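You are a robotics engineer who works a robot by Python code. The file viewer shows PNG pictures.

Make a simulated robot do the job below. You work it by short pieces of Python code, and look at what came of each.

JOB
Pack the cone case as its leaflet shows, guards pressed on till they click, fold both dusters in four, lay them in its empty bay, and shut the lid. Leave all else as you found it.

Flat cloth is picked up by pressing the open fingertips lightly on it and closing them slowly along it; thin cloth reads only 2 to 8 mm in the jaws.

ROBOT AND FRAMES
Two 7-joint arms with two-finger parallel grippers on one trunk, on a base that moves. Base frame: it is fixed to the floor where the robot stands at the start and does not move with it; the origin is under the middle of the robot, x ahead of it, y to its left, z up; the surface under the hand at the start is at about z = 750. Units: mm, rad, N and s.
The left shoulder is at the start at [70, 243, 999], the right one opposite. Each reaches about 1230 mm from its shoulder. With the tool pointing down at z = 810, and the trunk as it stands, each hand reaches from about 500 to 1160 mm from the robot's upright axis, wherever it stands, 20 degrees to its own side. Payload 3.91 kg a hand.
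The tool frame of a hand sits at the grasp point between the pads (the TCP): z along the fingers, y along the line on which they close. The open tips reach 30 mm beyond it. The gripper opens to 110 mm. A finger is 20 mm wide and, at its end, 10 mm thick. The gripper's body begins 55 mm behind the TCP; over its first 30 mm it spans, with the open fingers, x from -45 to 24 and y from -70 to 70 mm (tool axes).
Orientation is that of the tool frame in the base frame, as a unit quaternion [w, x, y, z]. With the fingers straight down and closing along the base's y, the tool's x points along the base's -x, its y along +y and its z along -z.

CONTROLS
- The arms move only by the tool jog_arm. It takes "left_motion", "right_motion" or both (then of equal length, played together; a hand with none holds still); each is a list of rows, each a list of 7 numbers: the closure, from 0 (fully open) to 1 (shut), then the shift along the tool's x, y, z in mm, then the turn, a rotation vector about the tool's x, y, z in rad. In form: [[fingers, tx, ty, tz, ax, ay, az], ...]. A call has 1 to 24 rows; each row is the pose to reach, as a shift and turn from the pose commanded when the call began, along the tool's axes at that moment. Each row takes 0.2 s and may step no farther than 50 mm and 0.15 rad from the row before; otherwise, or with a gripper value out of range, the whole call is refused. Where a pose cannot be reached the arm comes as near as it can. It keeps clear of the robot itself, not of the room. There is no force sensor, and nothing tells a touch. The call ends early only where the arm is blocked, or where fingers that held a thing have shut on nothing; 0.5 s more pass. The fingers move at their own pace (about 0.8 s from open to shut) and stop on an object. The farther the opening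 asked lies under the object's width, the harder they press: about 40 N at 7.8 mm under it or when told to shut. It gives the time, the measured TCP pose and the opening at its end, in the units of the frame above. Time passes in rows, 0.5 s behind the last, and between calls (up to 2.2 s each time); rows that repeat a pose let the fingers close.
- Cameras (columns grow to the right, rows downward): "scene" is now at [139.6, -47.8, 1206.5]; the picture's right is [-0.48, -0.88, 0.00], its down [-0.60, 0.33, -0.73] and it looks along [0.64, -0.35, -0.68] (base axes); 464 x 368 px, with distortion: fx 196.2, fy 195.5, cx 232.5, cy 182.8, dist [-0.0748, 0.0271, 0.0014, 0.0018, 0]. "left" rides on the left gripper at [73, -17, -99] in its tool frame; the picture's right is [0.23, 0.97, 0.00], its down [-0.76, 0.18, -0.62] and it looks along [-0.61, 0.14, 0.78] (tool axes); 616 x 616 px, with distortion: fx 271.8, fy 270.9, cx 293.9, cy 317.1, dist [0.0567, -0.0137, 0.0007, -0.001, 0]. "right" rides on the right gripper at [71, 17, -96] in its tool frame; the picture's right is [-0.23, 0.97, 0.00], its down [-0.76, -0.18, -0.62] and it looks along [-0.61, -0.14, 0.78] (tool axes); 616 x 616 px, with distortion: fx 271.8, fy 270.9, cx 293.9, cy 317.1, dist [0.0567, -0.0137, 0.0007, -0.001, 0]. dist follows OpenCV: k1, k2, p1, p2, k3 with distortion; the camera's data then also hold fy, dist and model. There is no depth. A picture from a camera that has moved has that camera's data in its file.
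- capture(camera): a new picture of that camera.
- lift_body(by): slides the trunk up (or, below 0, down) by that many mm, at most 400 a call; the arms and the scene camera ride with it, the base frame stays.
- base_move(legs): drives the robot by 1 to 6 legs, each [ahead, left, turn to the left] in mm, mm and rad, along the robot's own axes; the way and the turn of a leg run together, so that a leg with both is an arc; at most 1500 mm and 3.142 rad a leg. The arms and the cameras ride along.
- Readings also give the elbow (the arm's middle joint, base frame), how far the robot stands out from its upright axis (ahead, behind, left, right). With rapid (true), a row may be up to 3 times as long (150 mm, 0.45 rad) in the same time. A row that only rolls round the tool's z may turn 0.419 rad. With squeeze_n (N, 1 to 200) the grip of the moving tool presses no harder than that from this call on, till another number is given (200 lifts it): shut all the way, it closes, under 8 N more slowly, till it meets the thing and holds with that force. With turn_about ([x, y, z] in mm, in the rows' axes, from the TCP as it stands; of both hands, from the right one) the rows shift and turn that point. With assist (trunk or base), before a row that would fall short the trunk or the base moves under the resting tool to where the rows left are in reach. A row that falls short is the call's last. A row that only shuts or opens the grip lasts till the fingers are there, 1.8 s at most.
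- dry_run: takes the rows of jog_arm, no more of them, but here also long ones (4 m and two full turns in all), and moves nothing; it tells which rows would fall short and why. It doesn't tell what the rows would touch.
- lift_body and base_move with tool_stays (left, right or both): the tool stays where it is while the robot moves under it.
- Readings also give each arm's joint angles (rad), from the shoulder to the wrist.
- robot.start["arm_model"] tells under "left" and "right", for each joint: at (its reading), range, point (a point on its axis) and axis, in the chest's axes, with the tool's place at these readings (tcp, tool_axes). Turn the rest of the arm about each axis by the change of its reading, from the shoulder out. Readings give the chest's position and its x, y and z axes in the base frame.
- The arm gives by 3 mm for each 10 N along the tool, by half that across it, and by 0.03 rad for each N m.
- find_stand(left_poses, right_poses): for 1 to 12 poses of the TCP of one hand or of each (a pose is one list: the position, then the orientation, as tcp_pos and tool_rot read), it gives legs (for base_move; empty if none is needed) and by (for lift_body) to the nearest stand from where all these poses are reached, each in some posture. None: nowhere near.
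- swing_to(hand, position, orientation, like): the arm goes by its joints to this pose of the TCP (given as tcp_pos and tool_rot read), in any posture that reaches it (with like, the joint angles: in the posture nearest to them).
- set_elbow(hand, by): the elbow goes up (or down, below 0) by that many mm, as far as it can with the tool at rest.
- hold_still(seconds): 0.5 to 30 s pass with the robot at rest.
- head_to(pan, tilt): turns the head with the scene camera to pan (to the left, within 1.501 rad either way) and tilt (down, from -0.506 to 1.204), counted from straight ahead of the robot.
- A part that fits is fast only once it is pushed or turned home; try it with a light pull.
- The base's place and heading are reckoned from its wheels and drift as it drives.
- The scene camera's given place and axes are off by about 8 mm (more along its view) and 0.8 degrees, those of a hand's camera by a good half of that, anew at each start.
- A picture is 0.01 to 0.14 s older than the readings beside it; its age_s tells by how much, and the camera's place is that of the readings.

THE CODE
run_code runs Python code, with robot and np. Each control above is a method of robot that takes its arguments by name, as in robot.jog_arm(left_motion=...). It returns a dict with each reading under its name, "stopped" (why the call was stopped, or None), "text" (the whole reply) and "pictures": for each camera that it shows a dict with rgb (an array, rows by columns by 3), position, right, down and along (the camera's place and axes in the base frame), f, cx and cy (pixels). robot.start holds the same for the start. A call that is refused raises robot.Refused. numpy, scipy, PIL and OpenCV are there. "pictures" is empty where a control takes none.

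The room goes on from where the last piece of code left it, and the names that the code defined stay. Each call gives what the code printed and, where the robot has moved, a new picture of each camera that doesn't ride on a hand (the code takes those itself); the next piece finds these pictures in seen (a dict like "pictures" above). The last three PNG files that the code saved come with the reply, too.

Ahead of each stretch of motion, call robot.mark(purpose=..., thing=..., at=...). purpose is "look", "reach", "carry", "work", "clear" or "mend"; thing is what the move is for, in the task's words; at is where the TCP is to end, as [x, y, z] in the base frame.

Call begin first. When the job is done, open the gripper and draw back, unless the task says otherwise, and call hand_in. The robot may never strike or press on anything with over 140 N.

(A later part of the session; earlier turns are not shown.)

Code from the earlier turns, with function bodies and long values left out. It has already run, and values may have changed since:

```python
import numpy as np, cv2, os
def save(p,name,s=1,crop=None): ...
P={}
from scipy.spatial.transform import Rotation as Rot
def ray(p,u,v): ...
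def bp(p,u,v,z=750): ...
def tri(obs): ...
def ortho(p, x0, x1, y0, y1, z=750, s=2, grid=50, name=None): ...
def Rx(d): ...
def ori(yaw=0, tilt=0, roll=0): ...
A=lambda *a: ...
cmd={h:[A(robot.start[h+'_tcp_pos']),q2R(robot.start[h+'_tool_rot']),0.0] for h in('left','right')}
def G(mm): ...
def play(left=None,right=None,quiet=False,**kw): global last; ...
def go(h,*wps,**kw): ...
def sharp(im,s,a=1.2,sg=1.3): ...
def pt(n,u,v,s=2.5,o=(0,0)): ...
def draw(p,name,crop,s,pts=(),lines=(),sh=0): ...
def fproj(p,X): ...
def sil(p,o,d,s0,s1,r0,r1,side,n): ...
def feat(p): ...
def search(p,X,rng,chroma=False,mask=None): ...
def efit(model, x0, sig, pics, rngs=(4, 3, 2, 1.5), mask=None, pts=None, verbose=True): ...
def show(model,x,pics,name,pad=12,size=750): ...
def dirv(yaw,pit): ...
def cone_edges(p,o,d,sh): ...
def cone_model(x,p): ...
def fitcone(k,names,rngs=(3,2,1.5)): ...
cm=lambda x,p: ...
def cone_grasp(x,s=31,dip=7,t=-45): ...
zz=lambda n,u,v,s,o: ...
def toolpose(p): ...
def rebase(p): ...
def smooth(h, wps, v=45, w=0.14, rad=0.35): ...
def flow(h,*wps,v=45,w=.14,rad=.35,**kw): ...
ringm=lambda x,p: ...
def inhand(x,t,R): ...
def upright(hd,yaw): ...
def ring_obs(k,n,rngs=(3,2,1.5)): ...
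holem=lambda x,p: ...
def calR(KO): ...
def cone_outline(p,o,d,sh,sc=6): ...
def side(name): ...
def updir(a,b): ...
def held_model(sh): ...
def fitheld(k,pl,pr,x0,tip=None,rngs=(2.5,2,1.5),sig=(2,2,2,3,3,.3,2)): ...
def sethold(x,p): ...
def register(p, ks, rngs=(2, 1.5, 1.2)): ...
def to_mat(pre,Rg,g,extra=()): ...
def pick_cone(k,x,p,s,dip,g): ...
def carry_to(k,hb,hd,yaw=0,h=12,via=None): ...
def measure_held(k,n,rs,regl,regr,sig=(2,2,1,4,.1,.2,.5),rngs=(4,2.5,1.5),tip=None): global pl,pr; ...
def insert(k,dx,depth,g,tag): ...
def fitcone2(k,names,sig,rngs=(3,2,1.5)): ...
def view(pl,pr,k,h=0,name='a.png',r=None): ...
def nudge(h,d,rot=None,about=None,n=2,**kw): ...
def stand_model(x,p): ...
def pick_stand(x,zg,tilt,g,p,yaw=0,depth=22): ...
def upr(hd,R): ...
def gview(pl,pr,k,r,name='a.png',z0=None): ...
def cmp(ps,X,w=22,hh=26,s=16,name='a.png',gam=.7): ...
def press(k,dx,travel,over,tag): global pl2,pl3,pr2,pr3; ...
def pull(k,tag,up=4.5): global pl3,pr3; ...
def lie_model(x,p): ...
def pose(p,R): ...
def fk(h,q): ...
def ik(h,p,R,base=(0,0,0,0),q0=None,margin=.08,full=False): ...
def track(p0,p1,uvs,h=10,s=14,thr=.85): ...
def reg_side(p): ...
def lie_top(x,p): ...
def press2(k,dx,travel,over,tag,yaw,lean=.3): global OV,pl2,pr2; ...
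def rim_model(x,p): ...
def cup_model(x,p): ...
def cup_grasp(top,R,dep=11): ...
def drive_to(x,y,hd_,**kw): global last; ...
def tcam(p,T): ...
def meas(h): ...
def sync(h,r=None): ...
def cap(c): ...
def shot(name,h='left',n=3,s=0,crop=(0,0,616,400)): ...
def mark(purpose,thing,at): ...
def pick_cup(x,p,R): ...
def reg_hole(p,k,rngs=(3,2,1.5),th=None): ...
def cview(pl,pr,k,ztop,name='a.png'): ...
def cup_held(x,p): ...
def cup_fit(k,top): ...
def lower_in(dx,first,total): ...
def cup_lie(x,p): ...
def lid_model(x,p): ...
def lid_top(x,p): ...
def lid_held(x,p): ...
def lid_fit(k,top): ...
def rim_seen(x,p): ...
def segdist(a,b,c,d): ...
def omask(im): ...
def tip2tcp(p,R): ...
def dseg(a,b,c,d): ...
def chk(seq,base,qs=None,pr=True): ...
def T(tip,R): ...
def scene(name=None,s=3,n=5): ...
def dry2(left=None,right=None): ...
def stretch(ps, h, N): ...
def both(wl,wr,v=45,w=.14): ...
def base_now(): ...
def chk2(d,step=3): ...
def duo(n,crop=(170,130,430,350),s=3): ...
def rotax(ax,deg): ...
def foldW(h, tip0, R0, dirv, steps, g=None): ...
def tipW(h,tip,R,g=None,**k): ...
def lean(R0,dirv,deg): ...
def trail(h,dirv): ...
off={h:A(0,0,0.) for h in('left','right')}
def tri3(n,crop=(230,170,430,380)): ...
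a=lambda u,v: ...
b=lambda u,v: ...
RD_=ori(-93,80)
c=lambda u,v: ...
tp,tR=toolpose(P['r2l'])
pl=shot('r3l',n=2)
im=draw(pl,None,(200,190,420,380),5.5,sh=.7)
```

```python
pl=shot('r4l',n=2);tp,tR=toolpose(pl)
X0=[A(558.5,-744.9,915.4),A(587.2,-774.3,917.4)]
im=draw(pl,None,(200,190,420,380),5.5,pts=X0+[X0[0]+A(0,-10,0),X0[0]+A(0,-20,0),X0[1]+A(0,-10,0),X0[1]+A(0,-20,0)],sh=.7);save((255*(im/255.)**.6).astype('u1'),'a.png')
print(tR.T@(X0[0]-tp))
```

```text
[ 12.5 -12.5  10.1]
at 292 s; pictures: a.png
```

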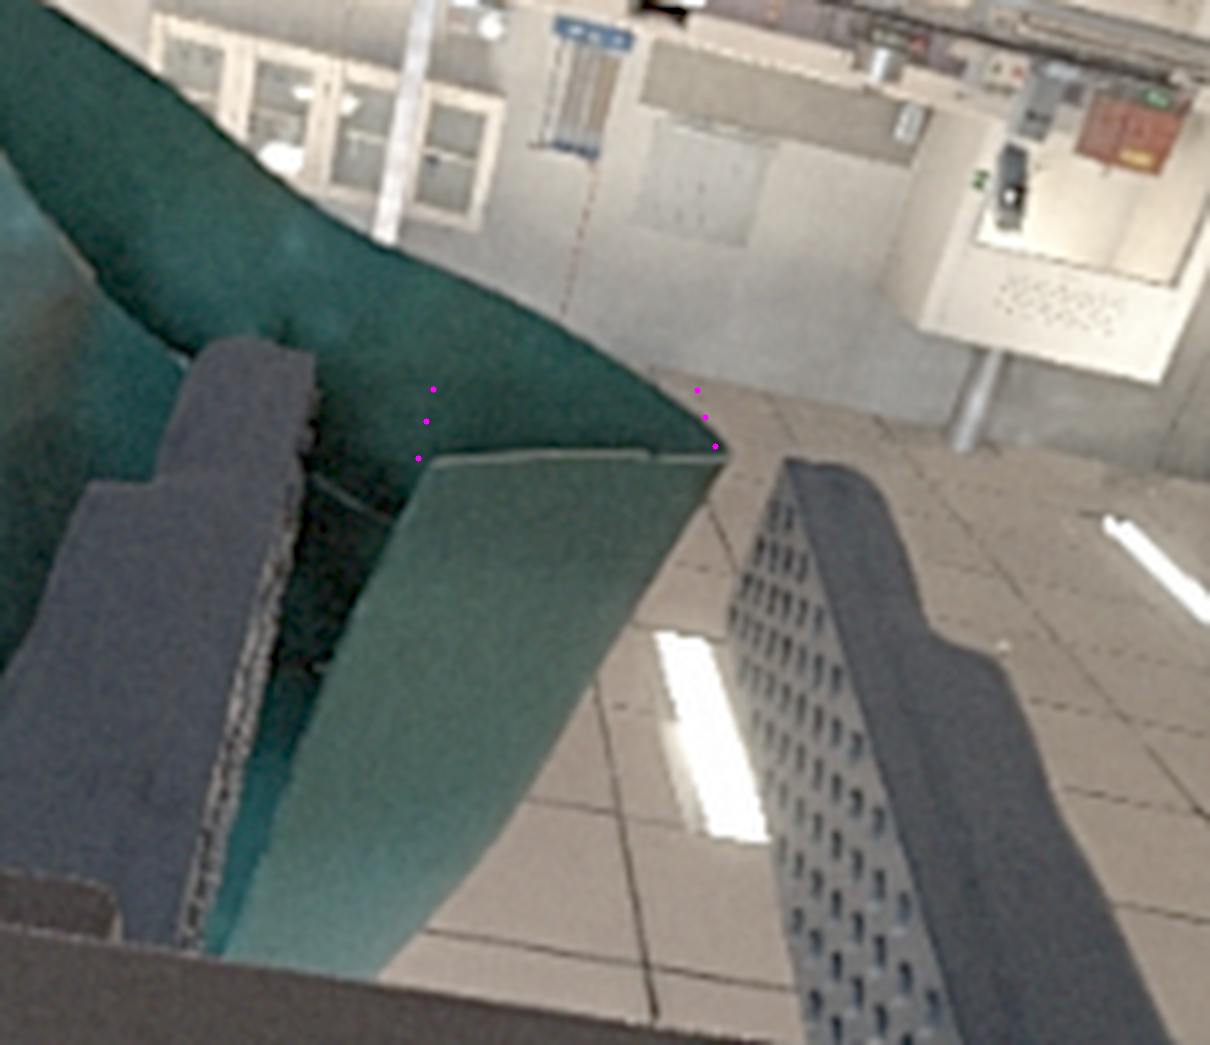

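```python
go('left',tipW('left',(563,-767,924),RD_,G(0),n=4))
pl=shot('r5l',n=2);im=draw(pl,None,(170,160,420,380),4.5,sh=.7);save((255*(im/255.)**.6).astype('u1'),'a.png')
```

```text
left tcp [ 565.  -737.8  930.3] err [1.9 0.5 1.1] rot err(deg) [-0.1 -0.1 -0.1] gap 1.8 t 293.0
at 294 s; pictures: scene, a.png
```

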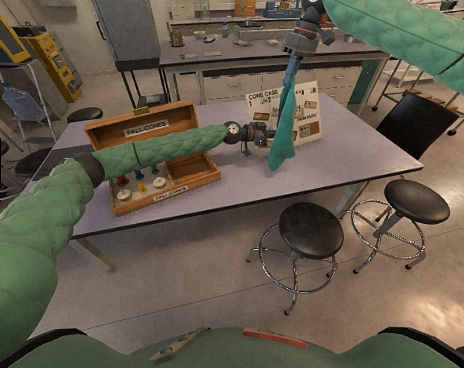

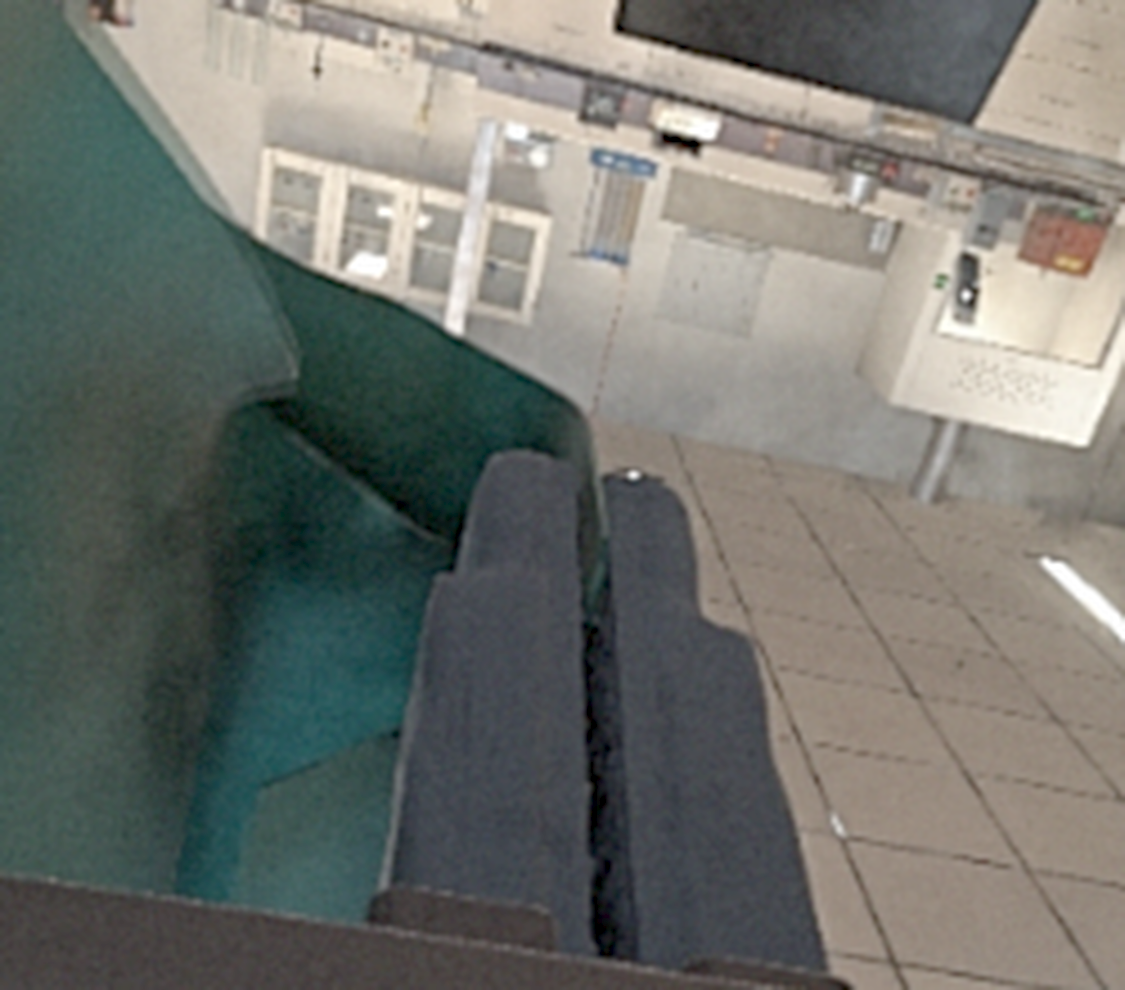

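```python
N=20;Lr=[];Rr=[]
r0=A(540,-730,1140);r1=A(480,-785,1030);rel0=A(563,-767,924)-r0
for i in range(1,N+1):
    t=i/N;s=t*t*(3-2*t)*.5+t*.5
    rt=r0+(r1-r0)*s;phi=np.radians(-9.7+(84+9.7)*s);rad=219+(200-219)*min(1,s*2.5)
    rel=A(23*(1-s)+18*np.sin(np.pi*s),rad*np.sin(phi),-rad*np.cos(phi))
    RR=Rx(12)@ori(25+152*s,0);RL=ori(-93,80-76*s)
    Rr.append([tip2tcp(rt,RR)-off['right'],RR,1.]);Lr.append([tip2tcp(rt+rel,RL)-off['left'],RL,1.])
d=dict(left=Lr,right=Rr);dry2(**d);chk2(d,4)
print(max(Rot.from_matrix(a[1].T@b[1]).magnitude() for a,b in zip(Rr,Rr[1:])))
```

```text
20 every row is in reach
3 | l e0 j4 1.68 j5 1.96 j6 -0.28 j7 -0.62 elb [477, -32, 1070] obs 181 | r e0 j4 1.67 j5 1.83 j6 -1.71 j7 -0.16 elb [122, -1042, 1204] obs 349 | arms 319
7 | l e0 j4 1.77 j5 1.81 j6 -0.43 j7 -0.30 elb [482, -14, 1180] obs 223 | r e0 j4 1.71 j5 1.80 j6 -1.70 j7 -0.76 elb [107, -1054, 1183] obs 346 | arms 301
11 | l e0 j4 1.84 j5 1.80 j6 -0.70 j7 -0.15 elb [473, -20, 1268] obs 270 | r e0 j4 1.76 j5 1.77 j6 -1.70 j7 -1.43 elb [89, -1065, 1162] obs 347 | arms 280
15 | l e0 j4 1.85 j5 1.88 j6 -0.97 j7 -0.08 elb [459, -55, 1340] obs 312 | r e0 j4 1.79 j5 1.74 j6 -1.69 j7 -2.04 elb [71, -1074, 1143] obs 349 | arms 253
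19 | l e0 j4 1.83 j5 1.95 j6 -1.16 j7 -0.05 elb [446, -96, 1383] obs 339 | r e0 j4 1.81 j5 1.72 j6 -1.68 j7 -2.45 elb [59, -1079, 1130] obs 352 | arms 231
0.1654746663815823
at 295 s; pictures: scene
```

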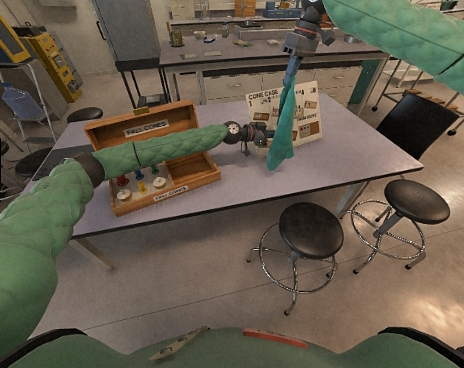

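```python
d=dict(left=stretch(Lr,'left',23),right=stretch(Rr,'right',23))
mark('work','green duster',Lr[-1][0])
play(**d)
pl=shot('r6l',n=1,s=2);pr=shot('r6r','right',n=1,s=2);sc=scene(n=2);save(sc,'s.png',7,(190,70,340,210))
```

```text
left tcp [ 479.8 -584.3 1039.9] err [1.2 0.5 0.9] rot err(deg) [-0.1 -0.1  0. ] gap 1.8 t 300.6
right tcp [ 479.5 -791.2 1059.7] err [0.7 0.7 0.4] rot err(deg) [-0.2 -0.2  0. ] gap 1.9 t 300.6
at 301 s; pictures: scene, r6l.png, r6r.png, s.png
```

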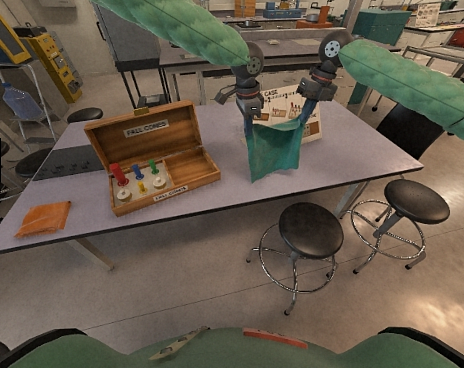

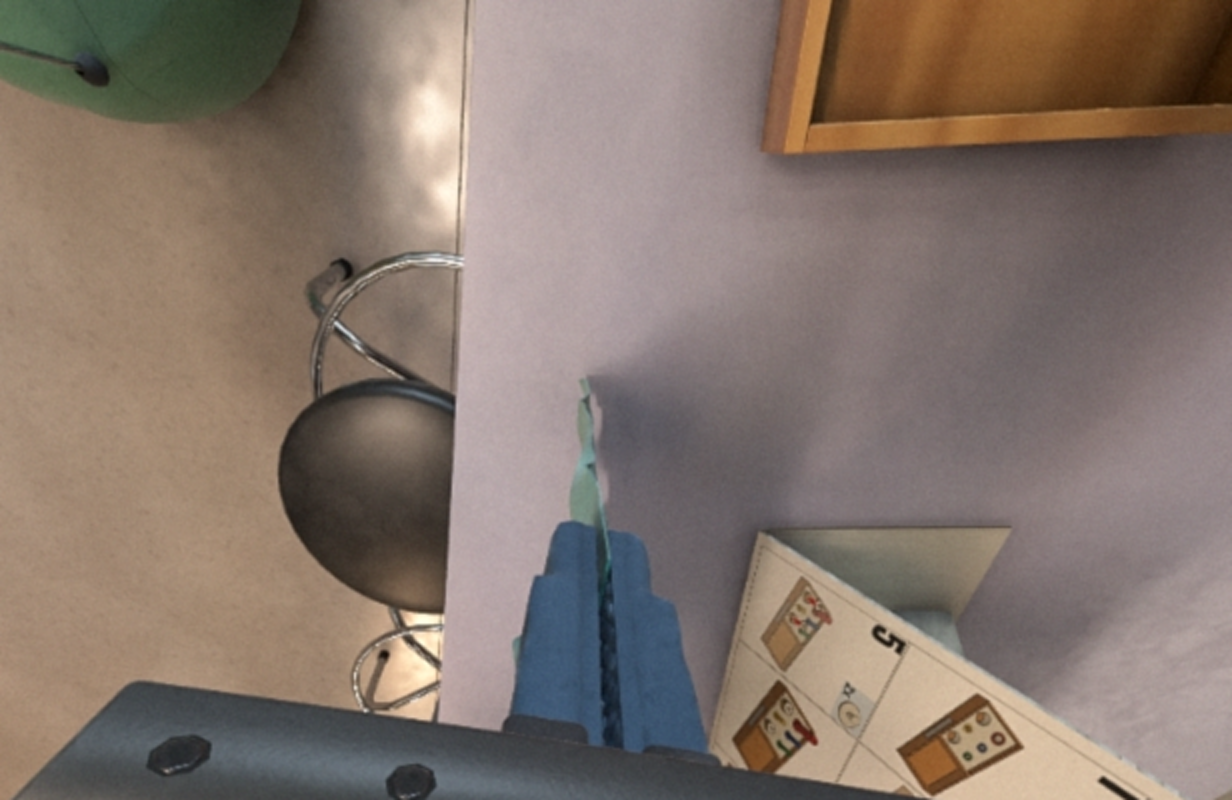

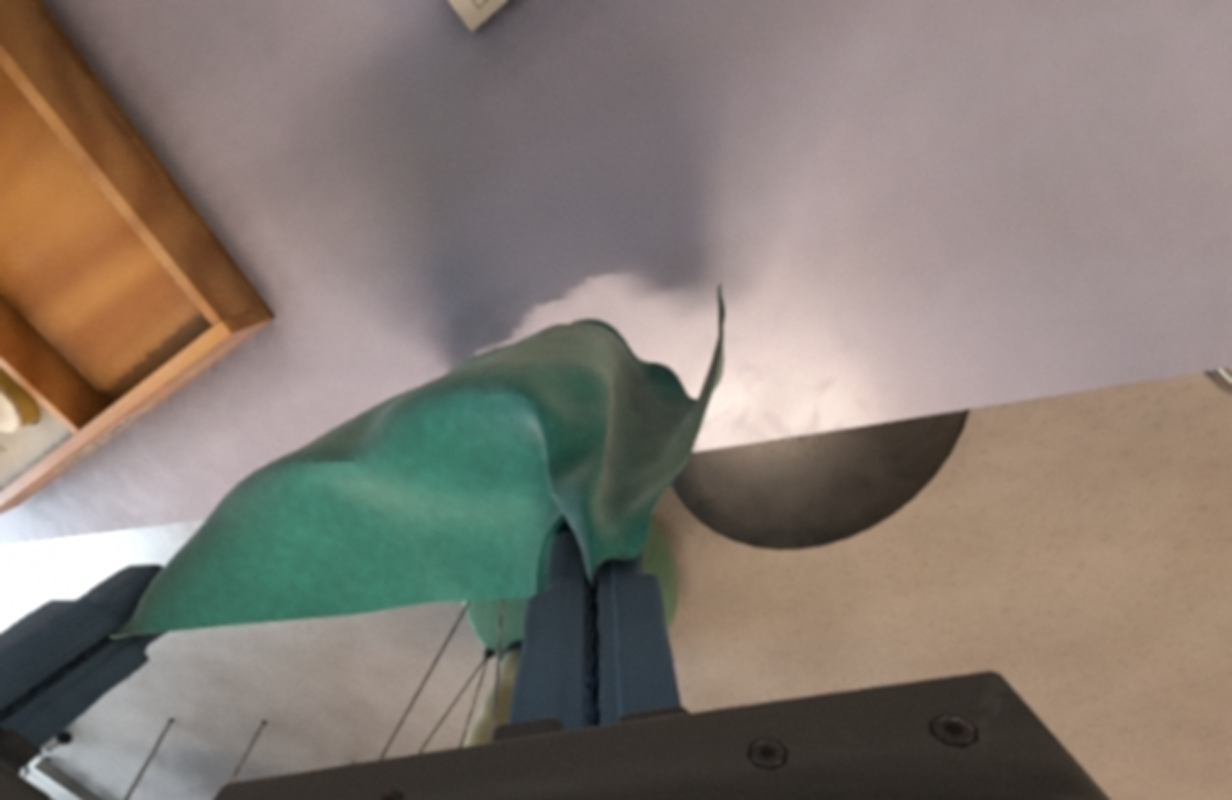

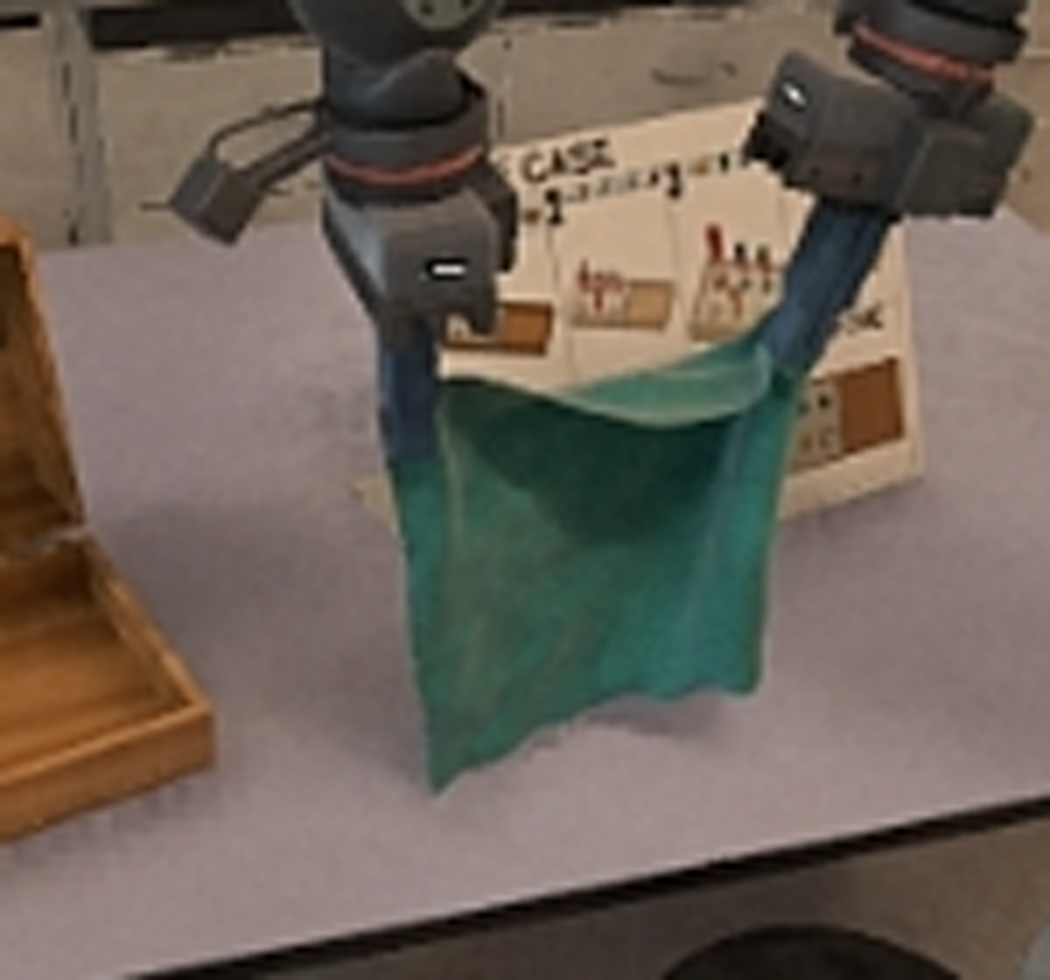

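```python
pl=shot('r7l',n=2);pr=shot('r7r','right',n=2);sc=scene(n=5);P['r7s']=sc
save(np.hstack([sharp(sc['rgb'][110:190,235:315],10,.7),draw(pl,None,(250,170,350,270),8,sh=.5)]),'a.png')
save(draw(pr,None,(40,120,400,340),4,sh=.5),'b.png')
# scene camera error, from fixed marks seen by the hand cameras
marks=[(A(549.5,-497.1,798.9),pt('r7s',214,712,7,(190,70))),(A(549.7,-497.8,750),pt('r7s',214,768,7,(190,70)))]
for X,o in marks: print(fproj(sc,X),o[1:])
print('case corner now',tri([pt('r6l',781,153,2),pt('r6r',232,331,2)]),'leaf',tri([pt('r6l',759,531,2),pt('r6r',474,31,2)]))
```

```text
[[220.9 173.4]] (220.14285714285714, 171.28571428571428)
[[221.5 181.5]] (220.14285714285714, 179.28571428571428)
case corner now (array([ 549.2, -496.7,  796.6]), [1.7, 1.7]) leaf (array([ 632.5, -705.2,  753.8]), [0.2, 0.2])
at 301 s; pictures: a.png, b.png
```

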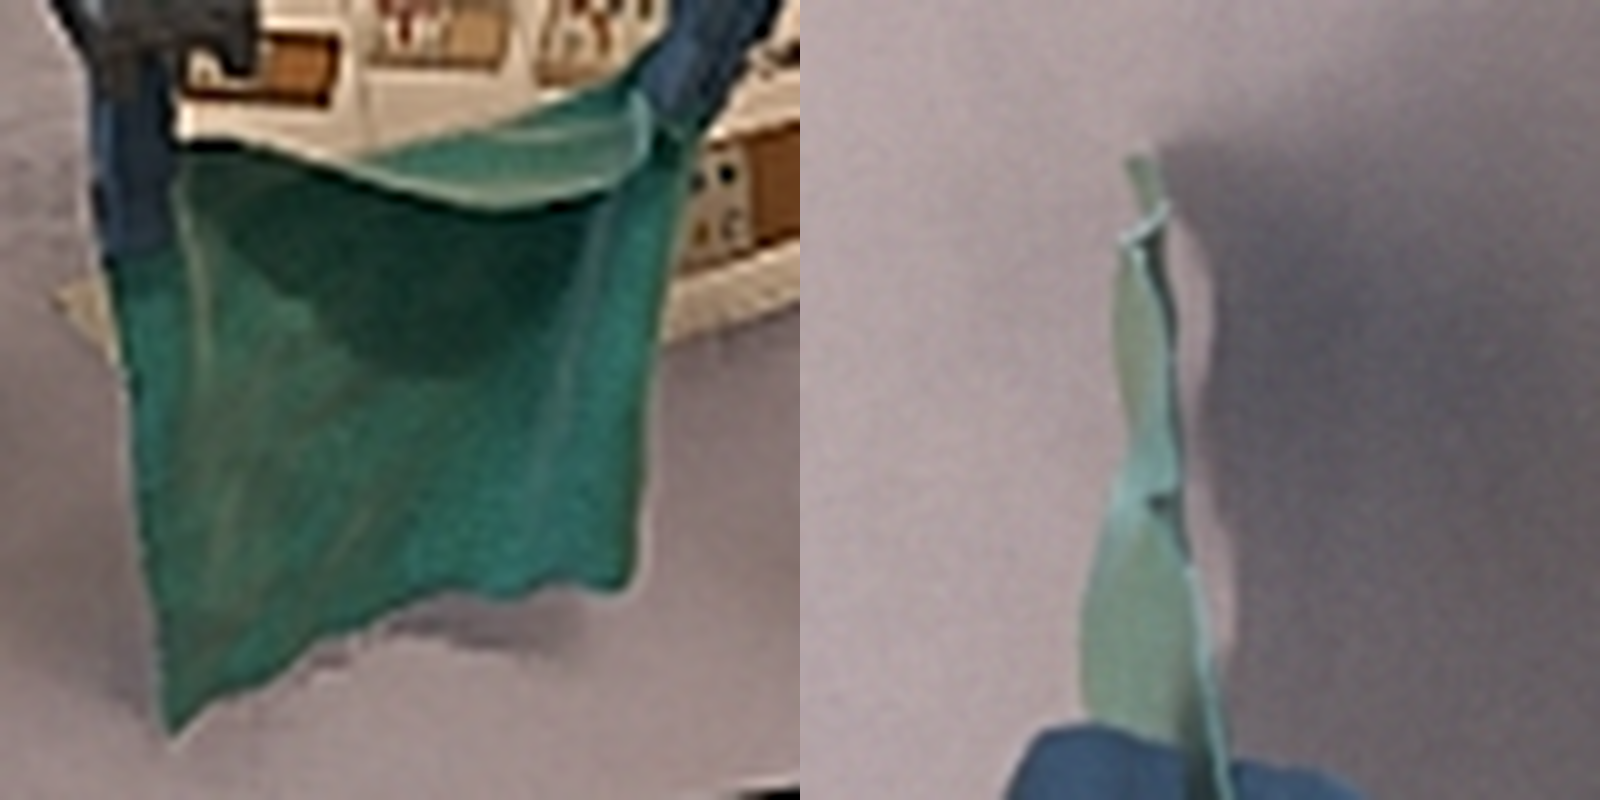

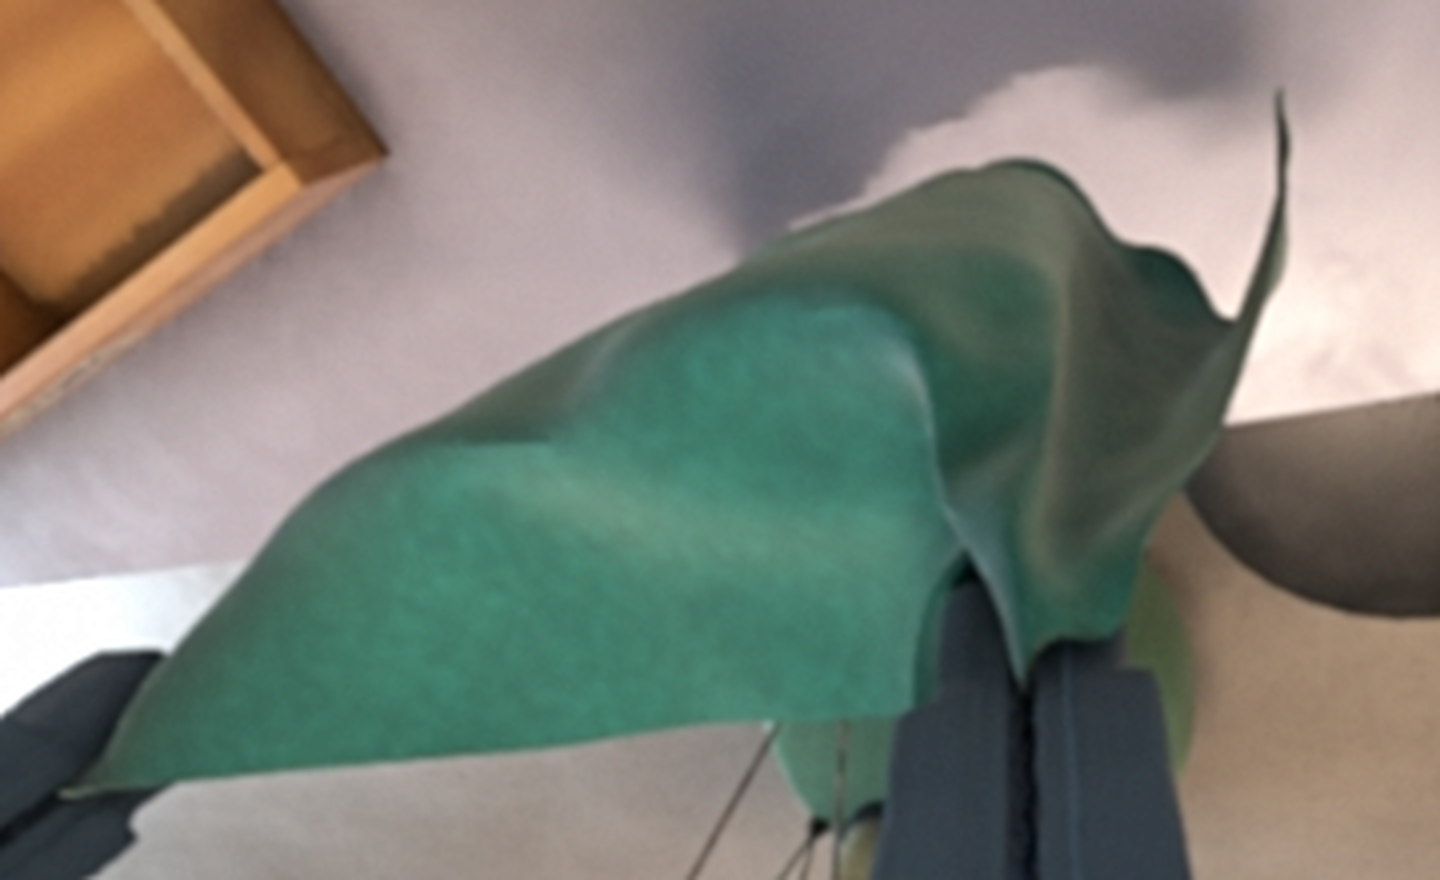

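```python
_scene=scene
def scene(name=None,s=3,n=5):
    p=_scene(None,s,n);p['cx']+=SOFF[0];p['cy']+=SOFF[1]
    if name: P[name]=p;save(p,name+'.png',s)
    return p
SOFF=A(-1.1,-2.1)
sc=P['r7s'];sc['cx']+=SOFF[0];sc['cy']+=SOFF[1]
print('C',tri([pt('r7l',340,155,8,(250,170)),pt('r7s',172,742,10,(235,110))]))
o=pt('r7r',1280,88,4,(40,120));r=ray(*o);print('B ray',[np.round(A(o[0]['position'])+r*(z-o[0]['position'][2])/r[2]) for z in(760,775,790,805)])
print('Bfold',tri([pt('r7r',1228,322,4,(40,120)),pt('r7s',630,592,10,(235,110))]))
E=[(65,796),(300,770),(550,748),(770,722),(900,712)]
print('edge',[tri([pt('r7r',u,v,4,(40,120)),pt('r7s',a_,b_,10,(235,110))]) for (u,v),(a_,b_) in zip(E,[(175,138),(330,165),(480,210),(610,185),(645,150)])])
```

```text
C (array([ 477.5, -615.8,  761.8]), [0.1, 0.1])
B ray [array([ 495., -813.,  760.]), array([ 497., -814.,  775.]), array([ 499., -815.,  790.]), array([ 502., -816.,  805.])]
Bfold (array([ 451. , -797.3,  826.4]), [1.9, 1.9])
edge [(array([ 481.1, -597.4, 1045.3]), [0.8, 0.8]), (array([ 473.4, -645.5, 1035.4]), [3.1, 3.1]), (array([ 460.2, -690. , 1021.6]), [8.0, 8.0]), (array([ 460.2, -737. , 1022.1]), [7.9, 7.9]), (array([ 465.6, -758.9, 1026.4]), [1.6, 1.6])]
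at 301 s; pictures: none, as the robot has not moved
```

```python
off={h:meas(h)[0]-cmd[h][0] for h in('left','right')}
RLg=ori(-93,4);RRg=Rx(12)@ori(177,0)
gx=A(.9988,-.049,0);gy=A(.049,.9988,0)
def pairW(x,z,lL=0,lR=0,sep=216,yc=-688):
    c=A(x,yc-.049*(x-400),z)
    return tipW('left',c+gy*sep/2,lean(RLg,gx,lL)),tipW('right',c-gy*sep/2+A(0,0,14),lean(RRg,gx,lR))
st=[pairW(400,1020,sep=212),pairW(352,985),pairW(352,885),pairW(440,850,10,0),pairW(540,850,20,0),pairW(600,862,15,-4)]
d=both([s[0] for s in st],[s[1] for s in st],v=34)
dry2(**d);chk2(d,4)
```

```text
16 every row is in reach
3 | l e0 j4 2.03 j5 2.11 j6 -0.86 j7 0.04 elb [378, -151, 1497] obs 425 | r e0 j4 2.06 j5 1.76 j6 -1.64 j7 -2.40 elb [-38, -1115, 1131] obs 434 | arms 247
7 | l e0 j4 2.01 j5 1.98 j6 -0.74 j7 0.10 elb [418, -192, 1430] obs 364 | r e0 j4 2.08 j5 1.62 j6 -1.49 j7 -2.43 elb [-59, -1116, 1096] obs 382 | arms 249
11 | l e0 j4 1.67 j5 2.20 j6 -1.00 j7 -0.31 elb [471, -148, 1316] obs 234 | r e0 j4 1.80 j5 1.58 j6 -1.49 j7 -2.53 elb [37, -1082, 1071] obs 264 | arms 250
15 | l e0 j4 1.39 j5 2.26 j6 -1.16 j7 -0.51 elb [479, -162, 1283] obs 153 | r e0 j4 1.53 j5 1.55 j6 -1.47 j7 -2.64 elb [115, -1039, 1072] obs 180 | arms 251
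at 301 s; pictures: scene
```

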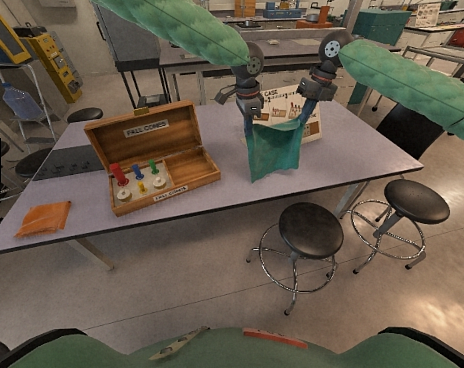

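```python
d=both([s[0] for s in st[:3]],[s[1] for s in st[:3]],v=32)
mark('work','green duster',st[-1][0]['p'])
play(**d)
pl=shot('r8l',n=1,s=2);pr=shot('r8r','right',n=1,s=2);sc=scene(n=2);save(sc,'s.png',7,(190,110,340,250))
```

```text
left tcp [ 357.2 -575.5  915.2] err [1.  0.6 1.2] rot err(deg) [-0.1  0.  -0. ] gap 1.8 t 303.5
right tcp [ 346.6 -799.   927.8] err [ 0.5  1.4 -0.1] rot err(deg) [-0.1 -0.   0. ] gap 1.9 t 303.5
at 305 s; pictures: scene, r8l.png, r8r.png, s.png
```

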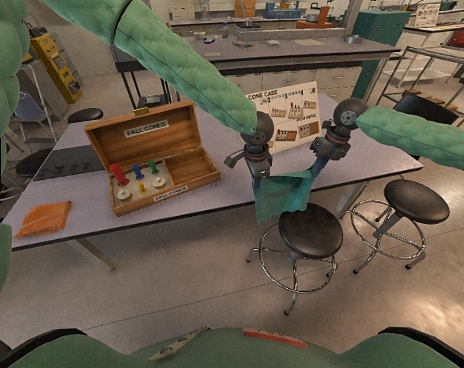

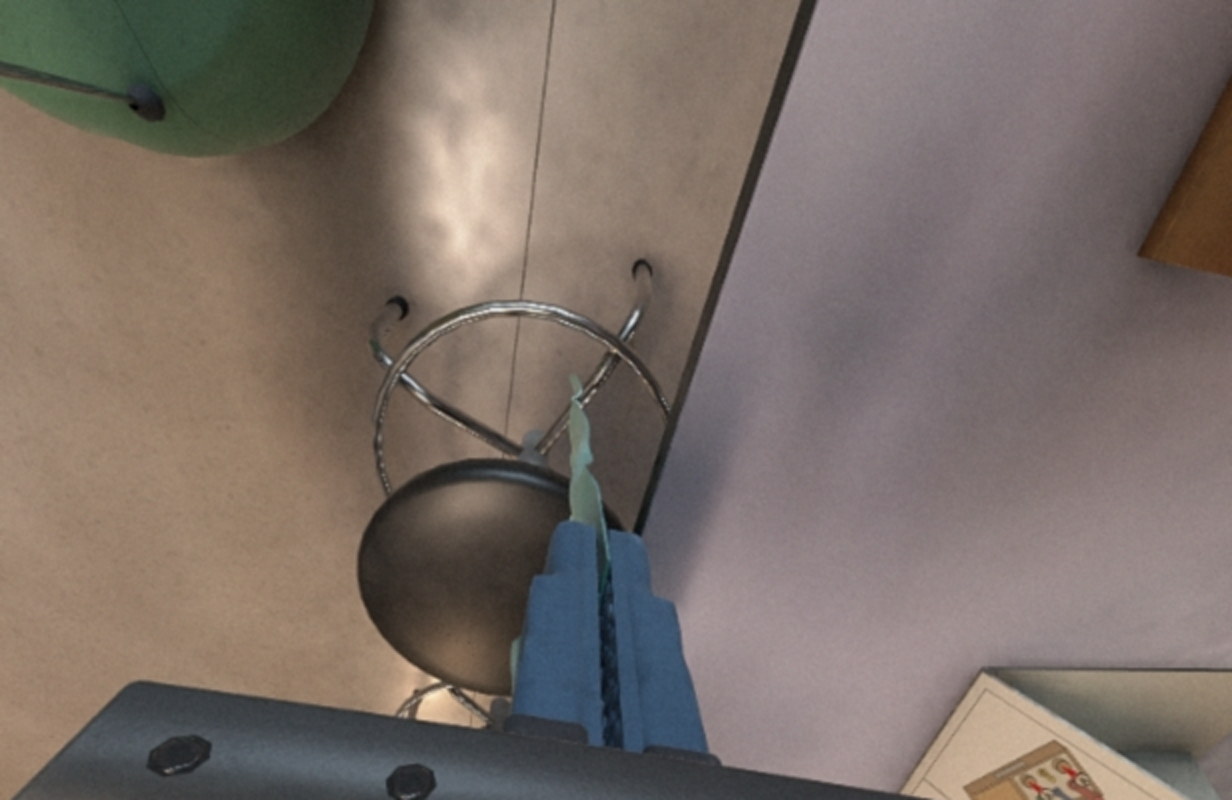

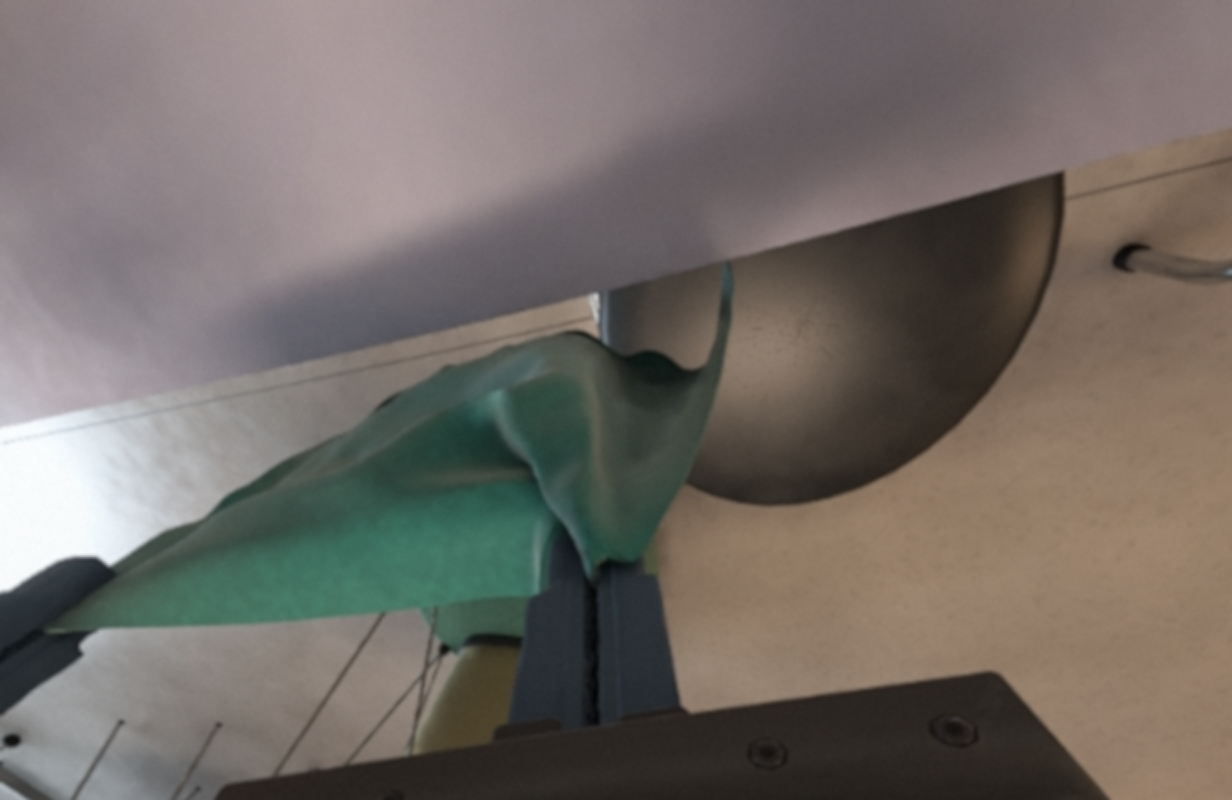

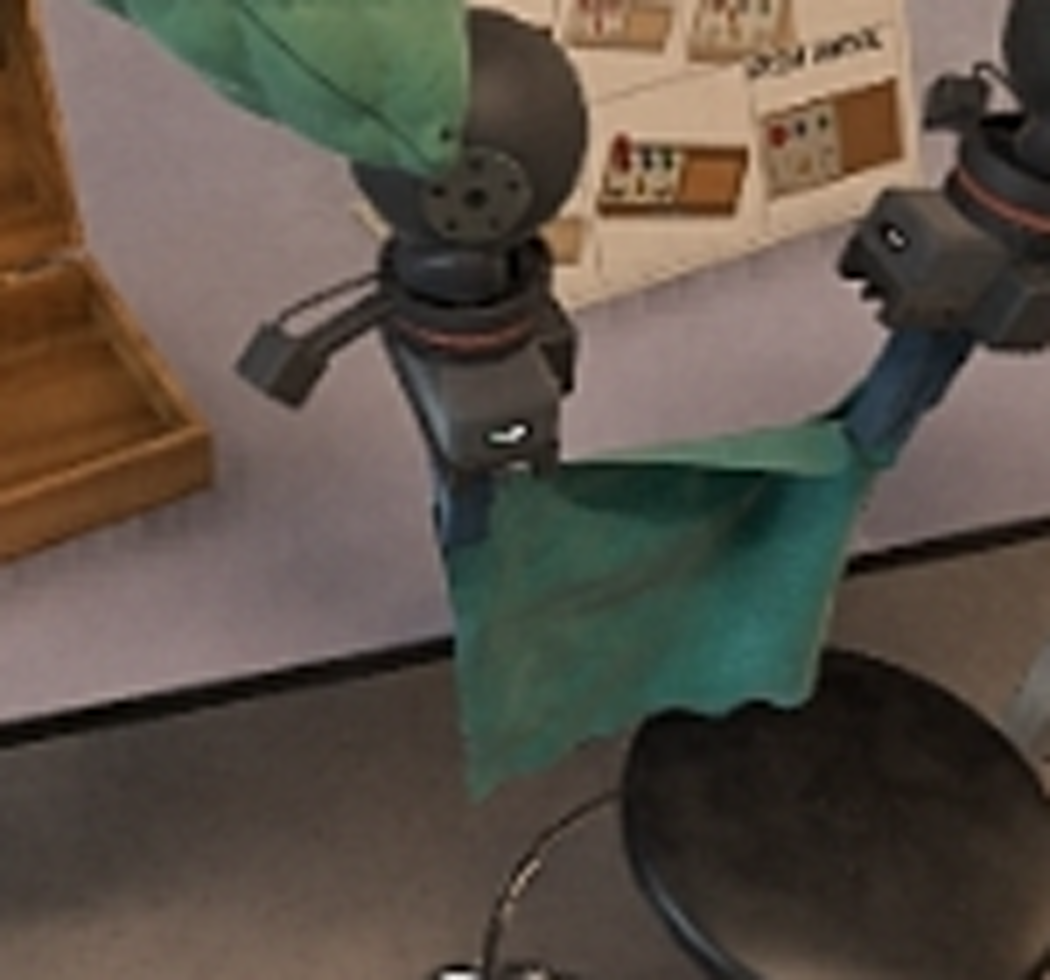

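```python
def pairW(x,z,lL=0,lR=0,sep=217,yc=-688,dz=-3):
    c=A(x,yc-.049*(x-400),z)
    return tipW('left',c+gy*sep/2,lean(RLg,gx,lL)),tipW('right',c-gy*sep/2+A(0,0,dz),lean(RRg,gx,lR))
st=[pairW(440,845,12,3),pairW(540,835,22,3),pairW(603,845,18,0)]
d=both([s[0] for s in st],[s[1] for s in st],v=25)
play(**d)
pl=shot('r9l',n=2,s=2);pr=shot('r9r','right',n=2,s=2);sc=scene(n=4);P['r9s']=sc;save(sc,'s.png',7,(190,100,340,240))
```

```text
left tcp [ 617.9 -587.3  873.2] err [1.4 1.1 0.6] rot err(deg) [-0.2  0.1  0. ] gap 1.8 t 307.7
right tcp [ 597.4 -812.1  870.9] err [0.4 1.1 0. ] rot err(deg) [ 0.1 -0.  -0.1] gap 1.9 t 307.7
at 308 s; pictures: scene, r9l.png, r9r.png, s.png
```

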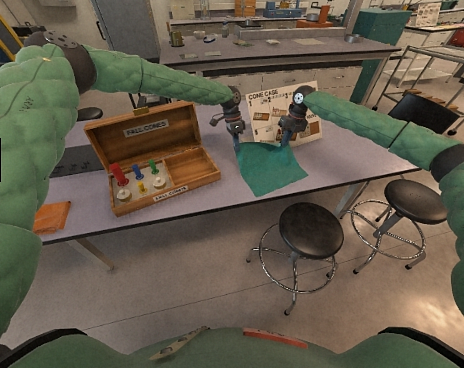

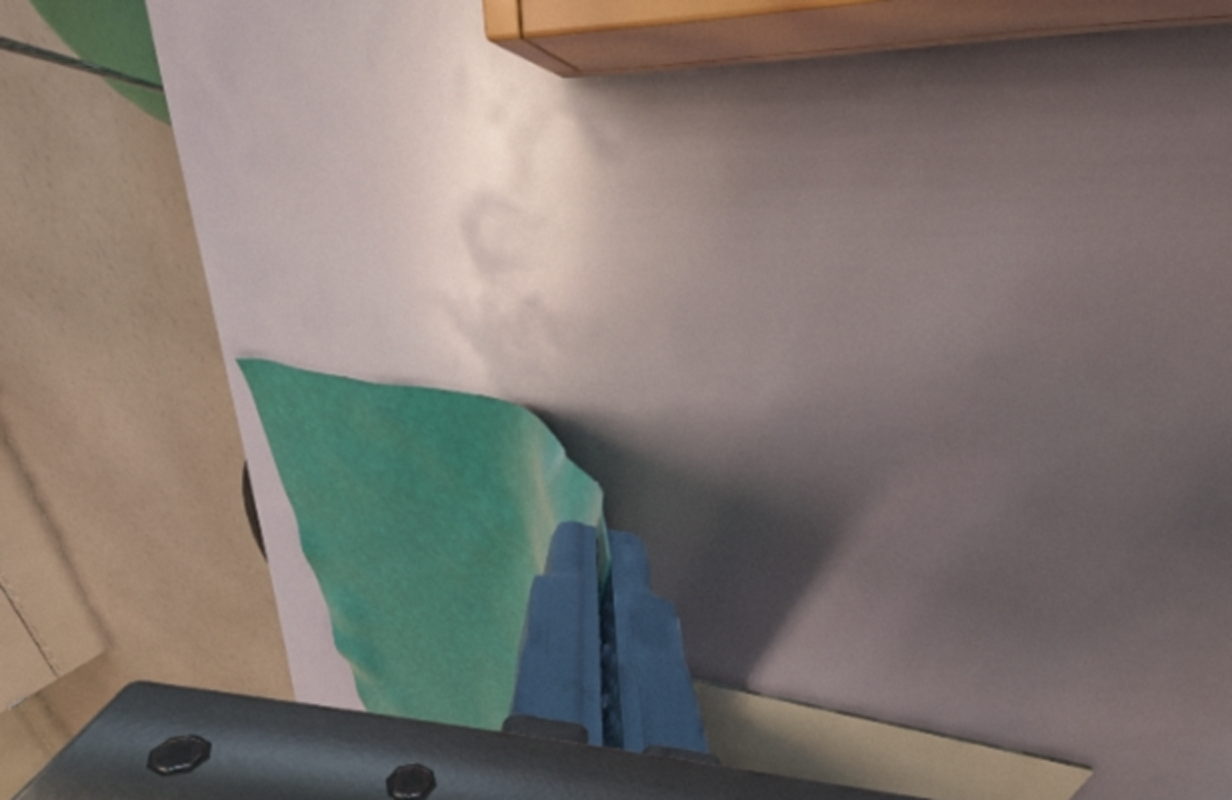

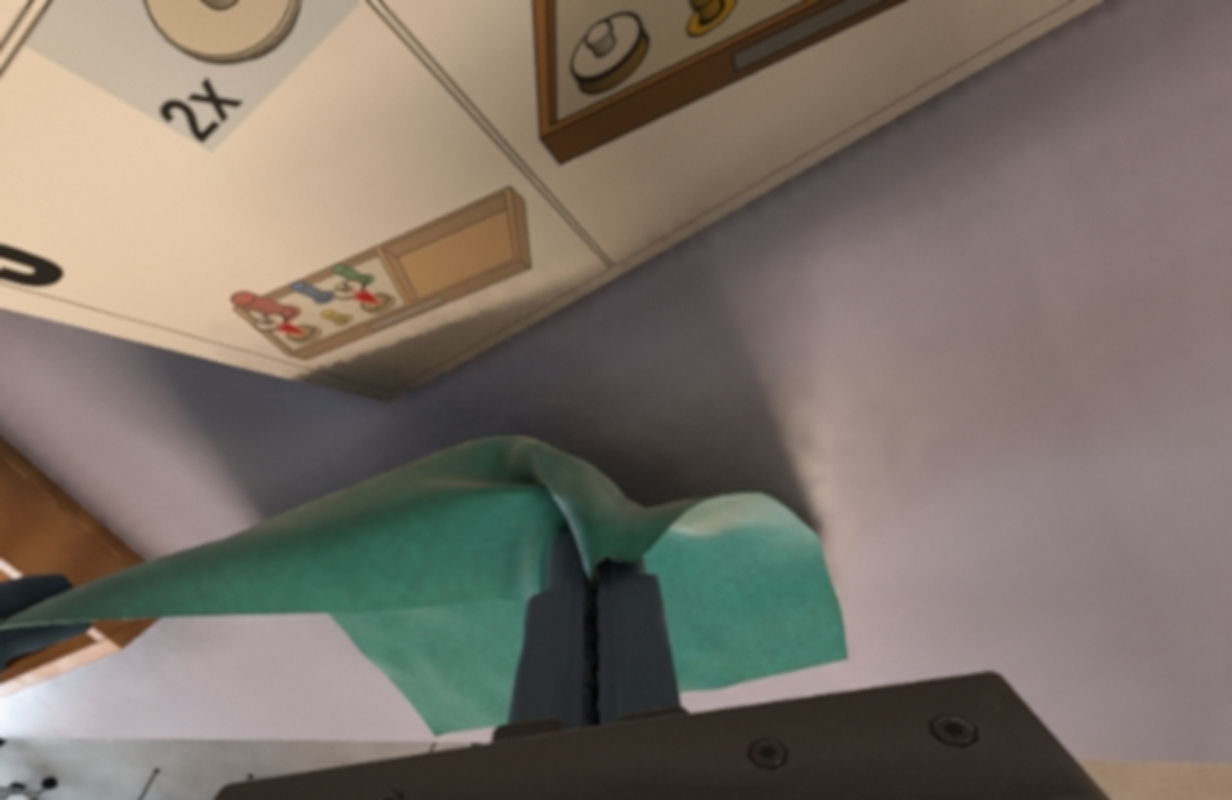

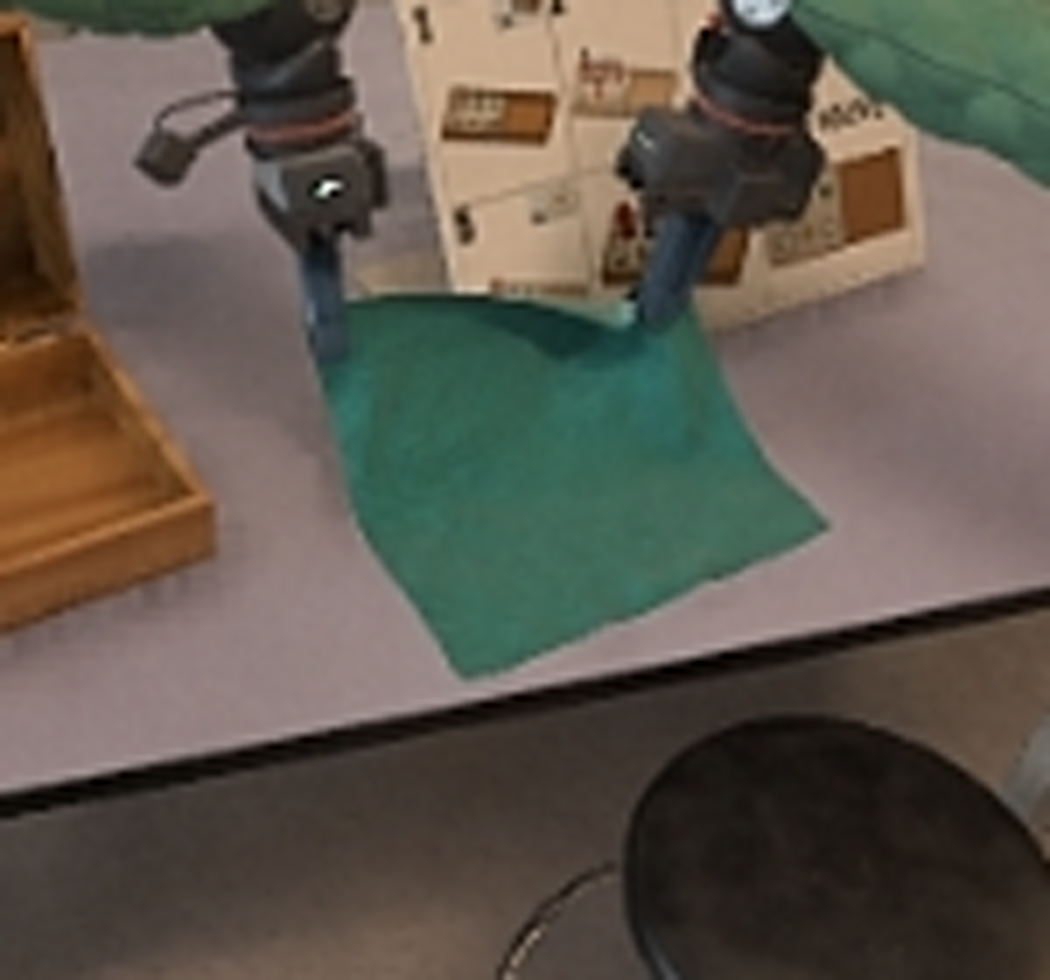

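```python
print('C',tri([pt('r9l',235,358,2),pt('r9r',437,736,2)]),bp(*pt('r9l',235,358,2),751.5))
print('B',bp(*pt('r9r',847,658,2),751.5),bp(*pt('r9s',830,526,7,(190,100)),751.5),'C scene',bp(*pt('r9s',468,682,7,(190,100)),751.5))
print('left edge',[bp(*pt('r9l',u,v,2),751.5) for u,v in[(370,382),(480,394)]],'right edge',[bp(*pt('r9r',u,v,2),751.5) for u,v in[(835,585),(815,535)]])
save(np.hstack([ortho(P['r9l'],370,680,-730,-550,751.5,2.6,50),ortho(P['r9r'],370,680,-920,-550,751.5,2.6,50)]),'a.png')
ortho(sc,370,680,-920,-550,751.5,2.6,50,'b.png')
```

```text
C (array([ 407.5, -609.3,  752. ]), [0.8, 0.8]) [ 405.8 -609.9  751.5]
B [ 465.3 -883.7  751.5] [ 469.8 -882.6  751.5] C scene [ 413.3 -612.9  751.5]
left edge [array([ 475.3, -600.5,  751.5]), array([ 527.3, -590.6,  751.5])] right edge [array([ 512. , -878.4,  751.5]), array([ 539.9, -870.7,  751.5])]
at 308 s; pictures: a.png, b.png
```

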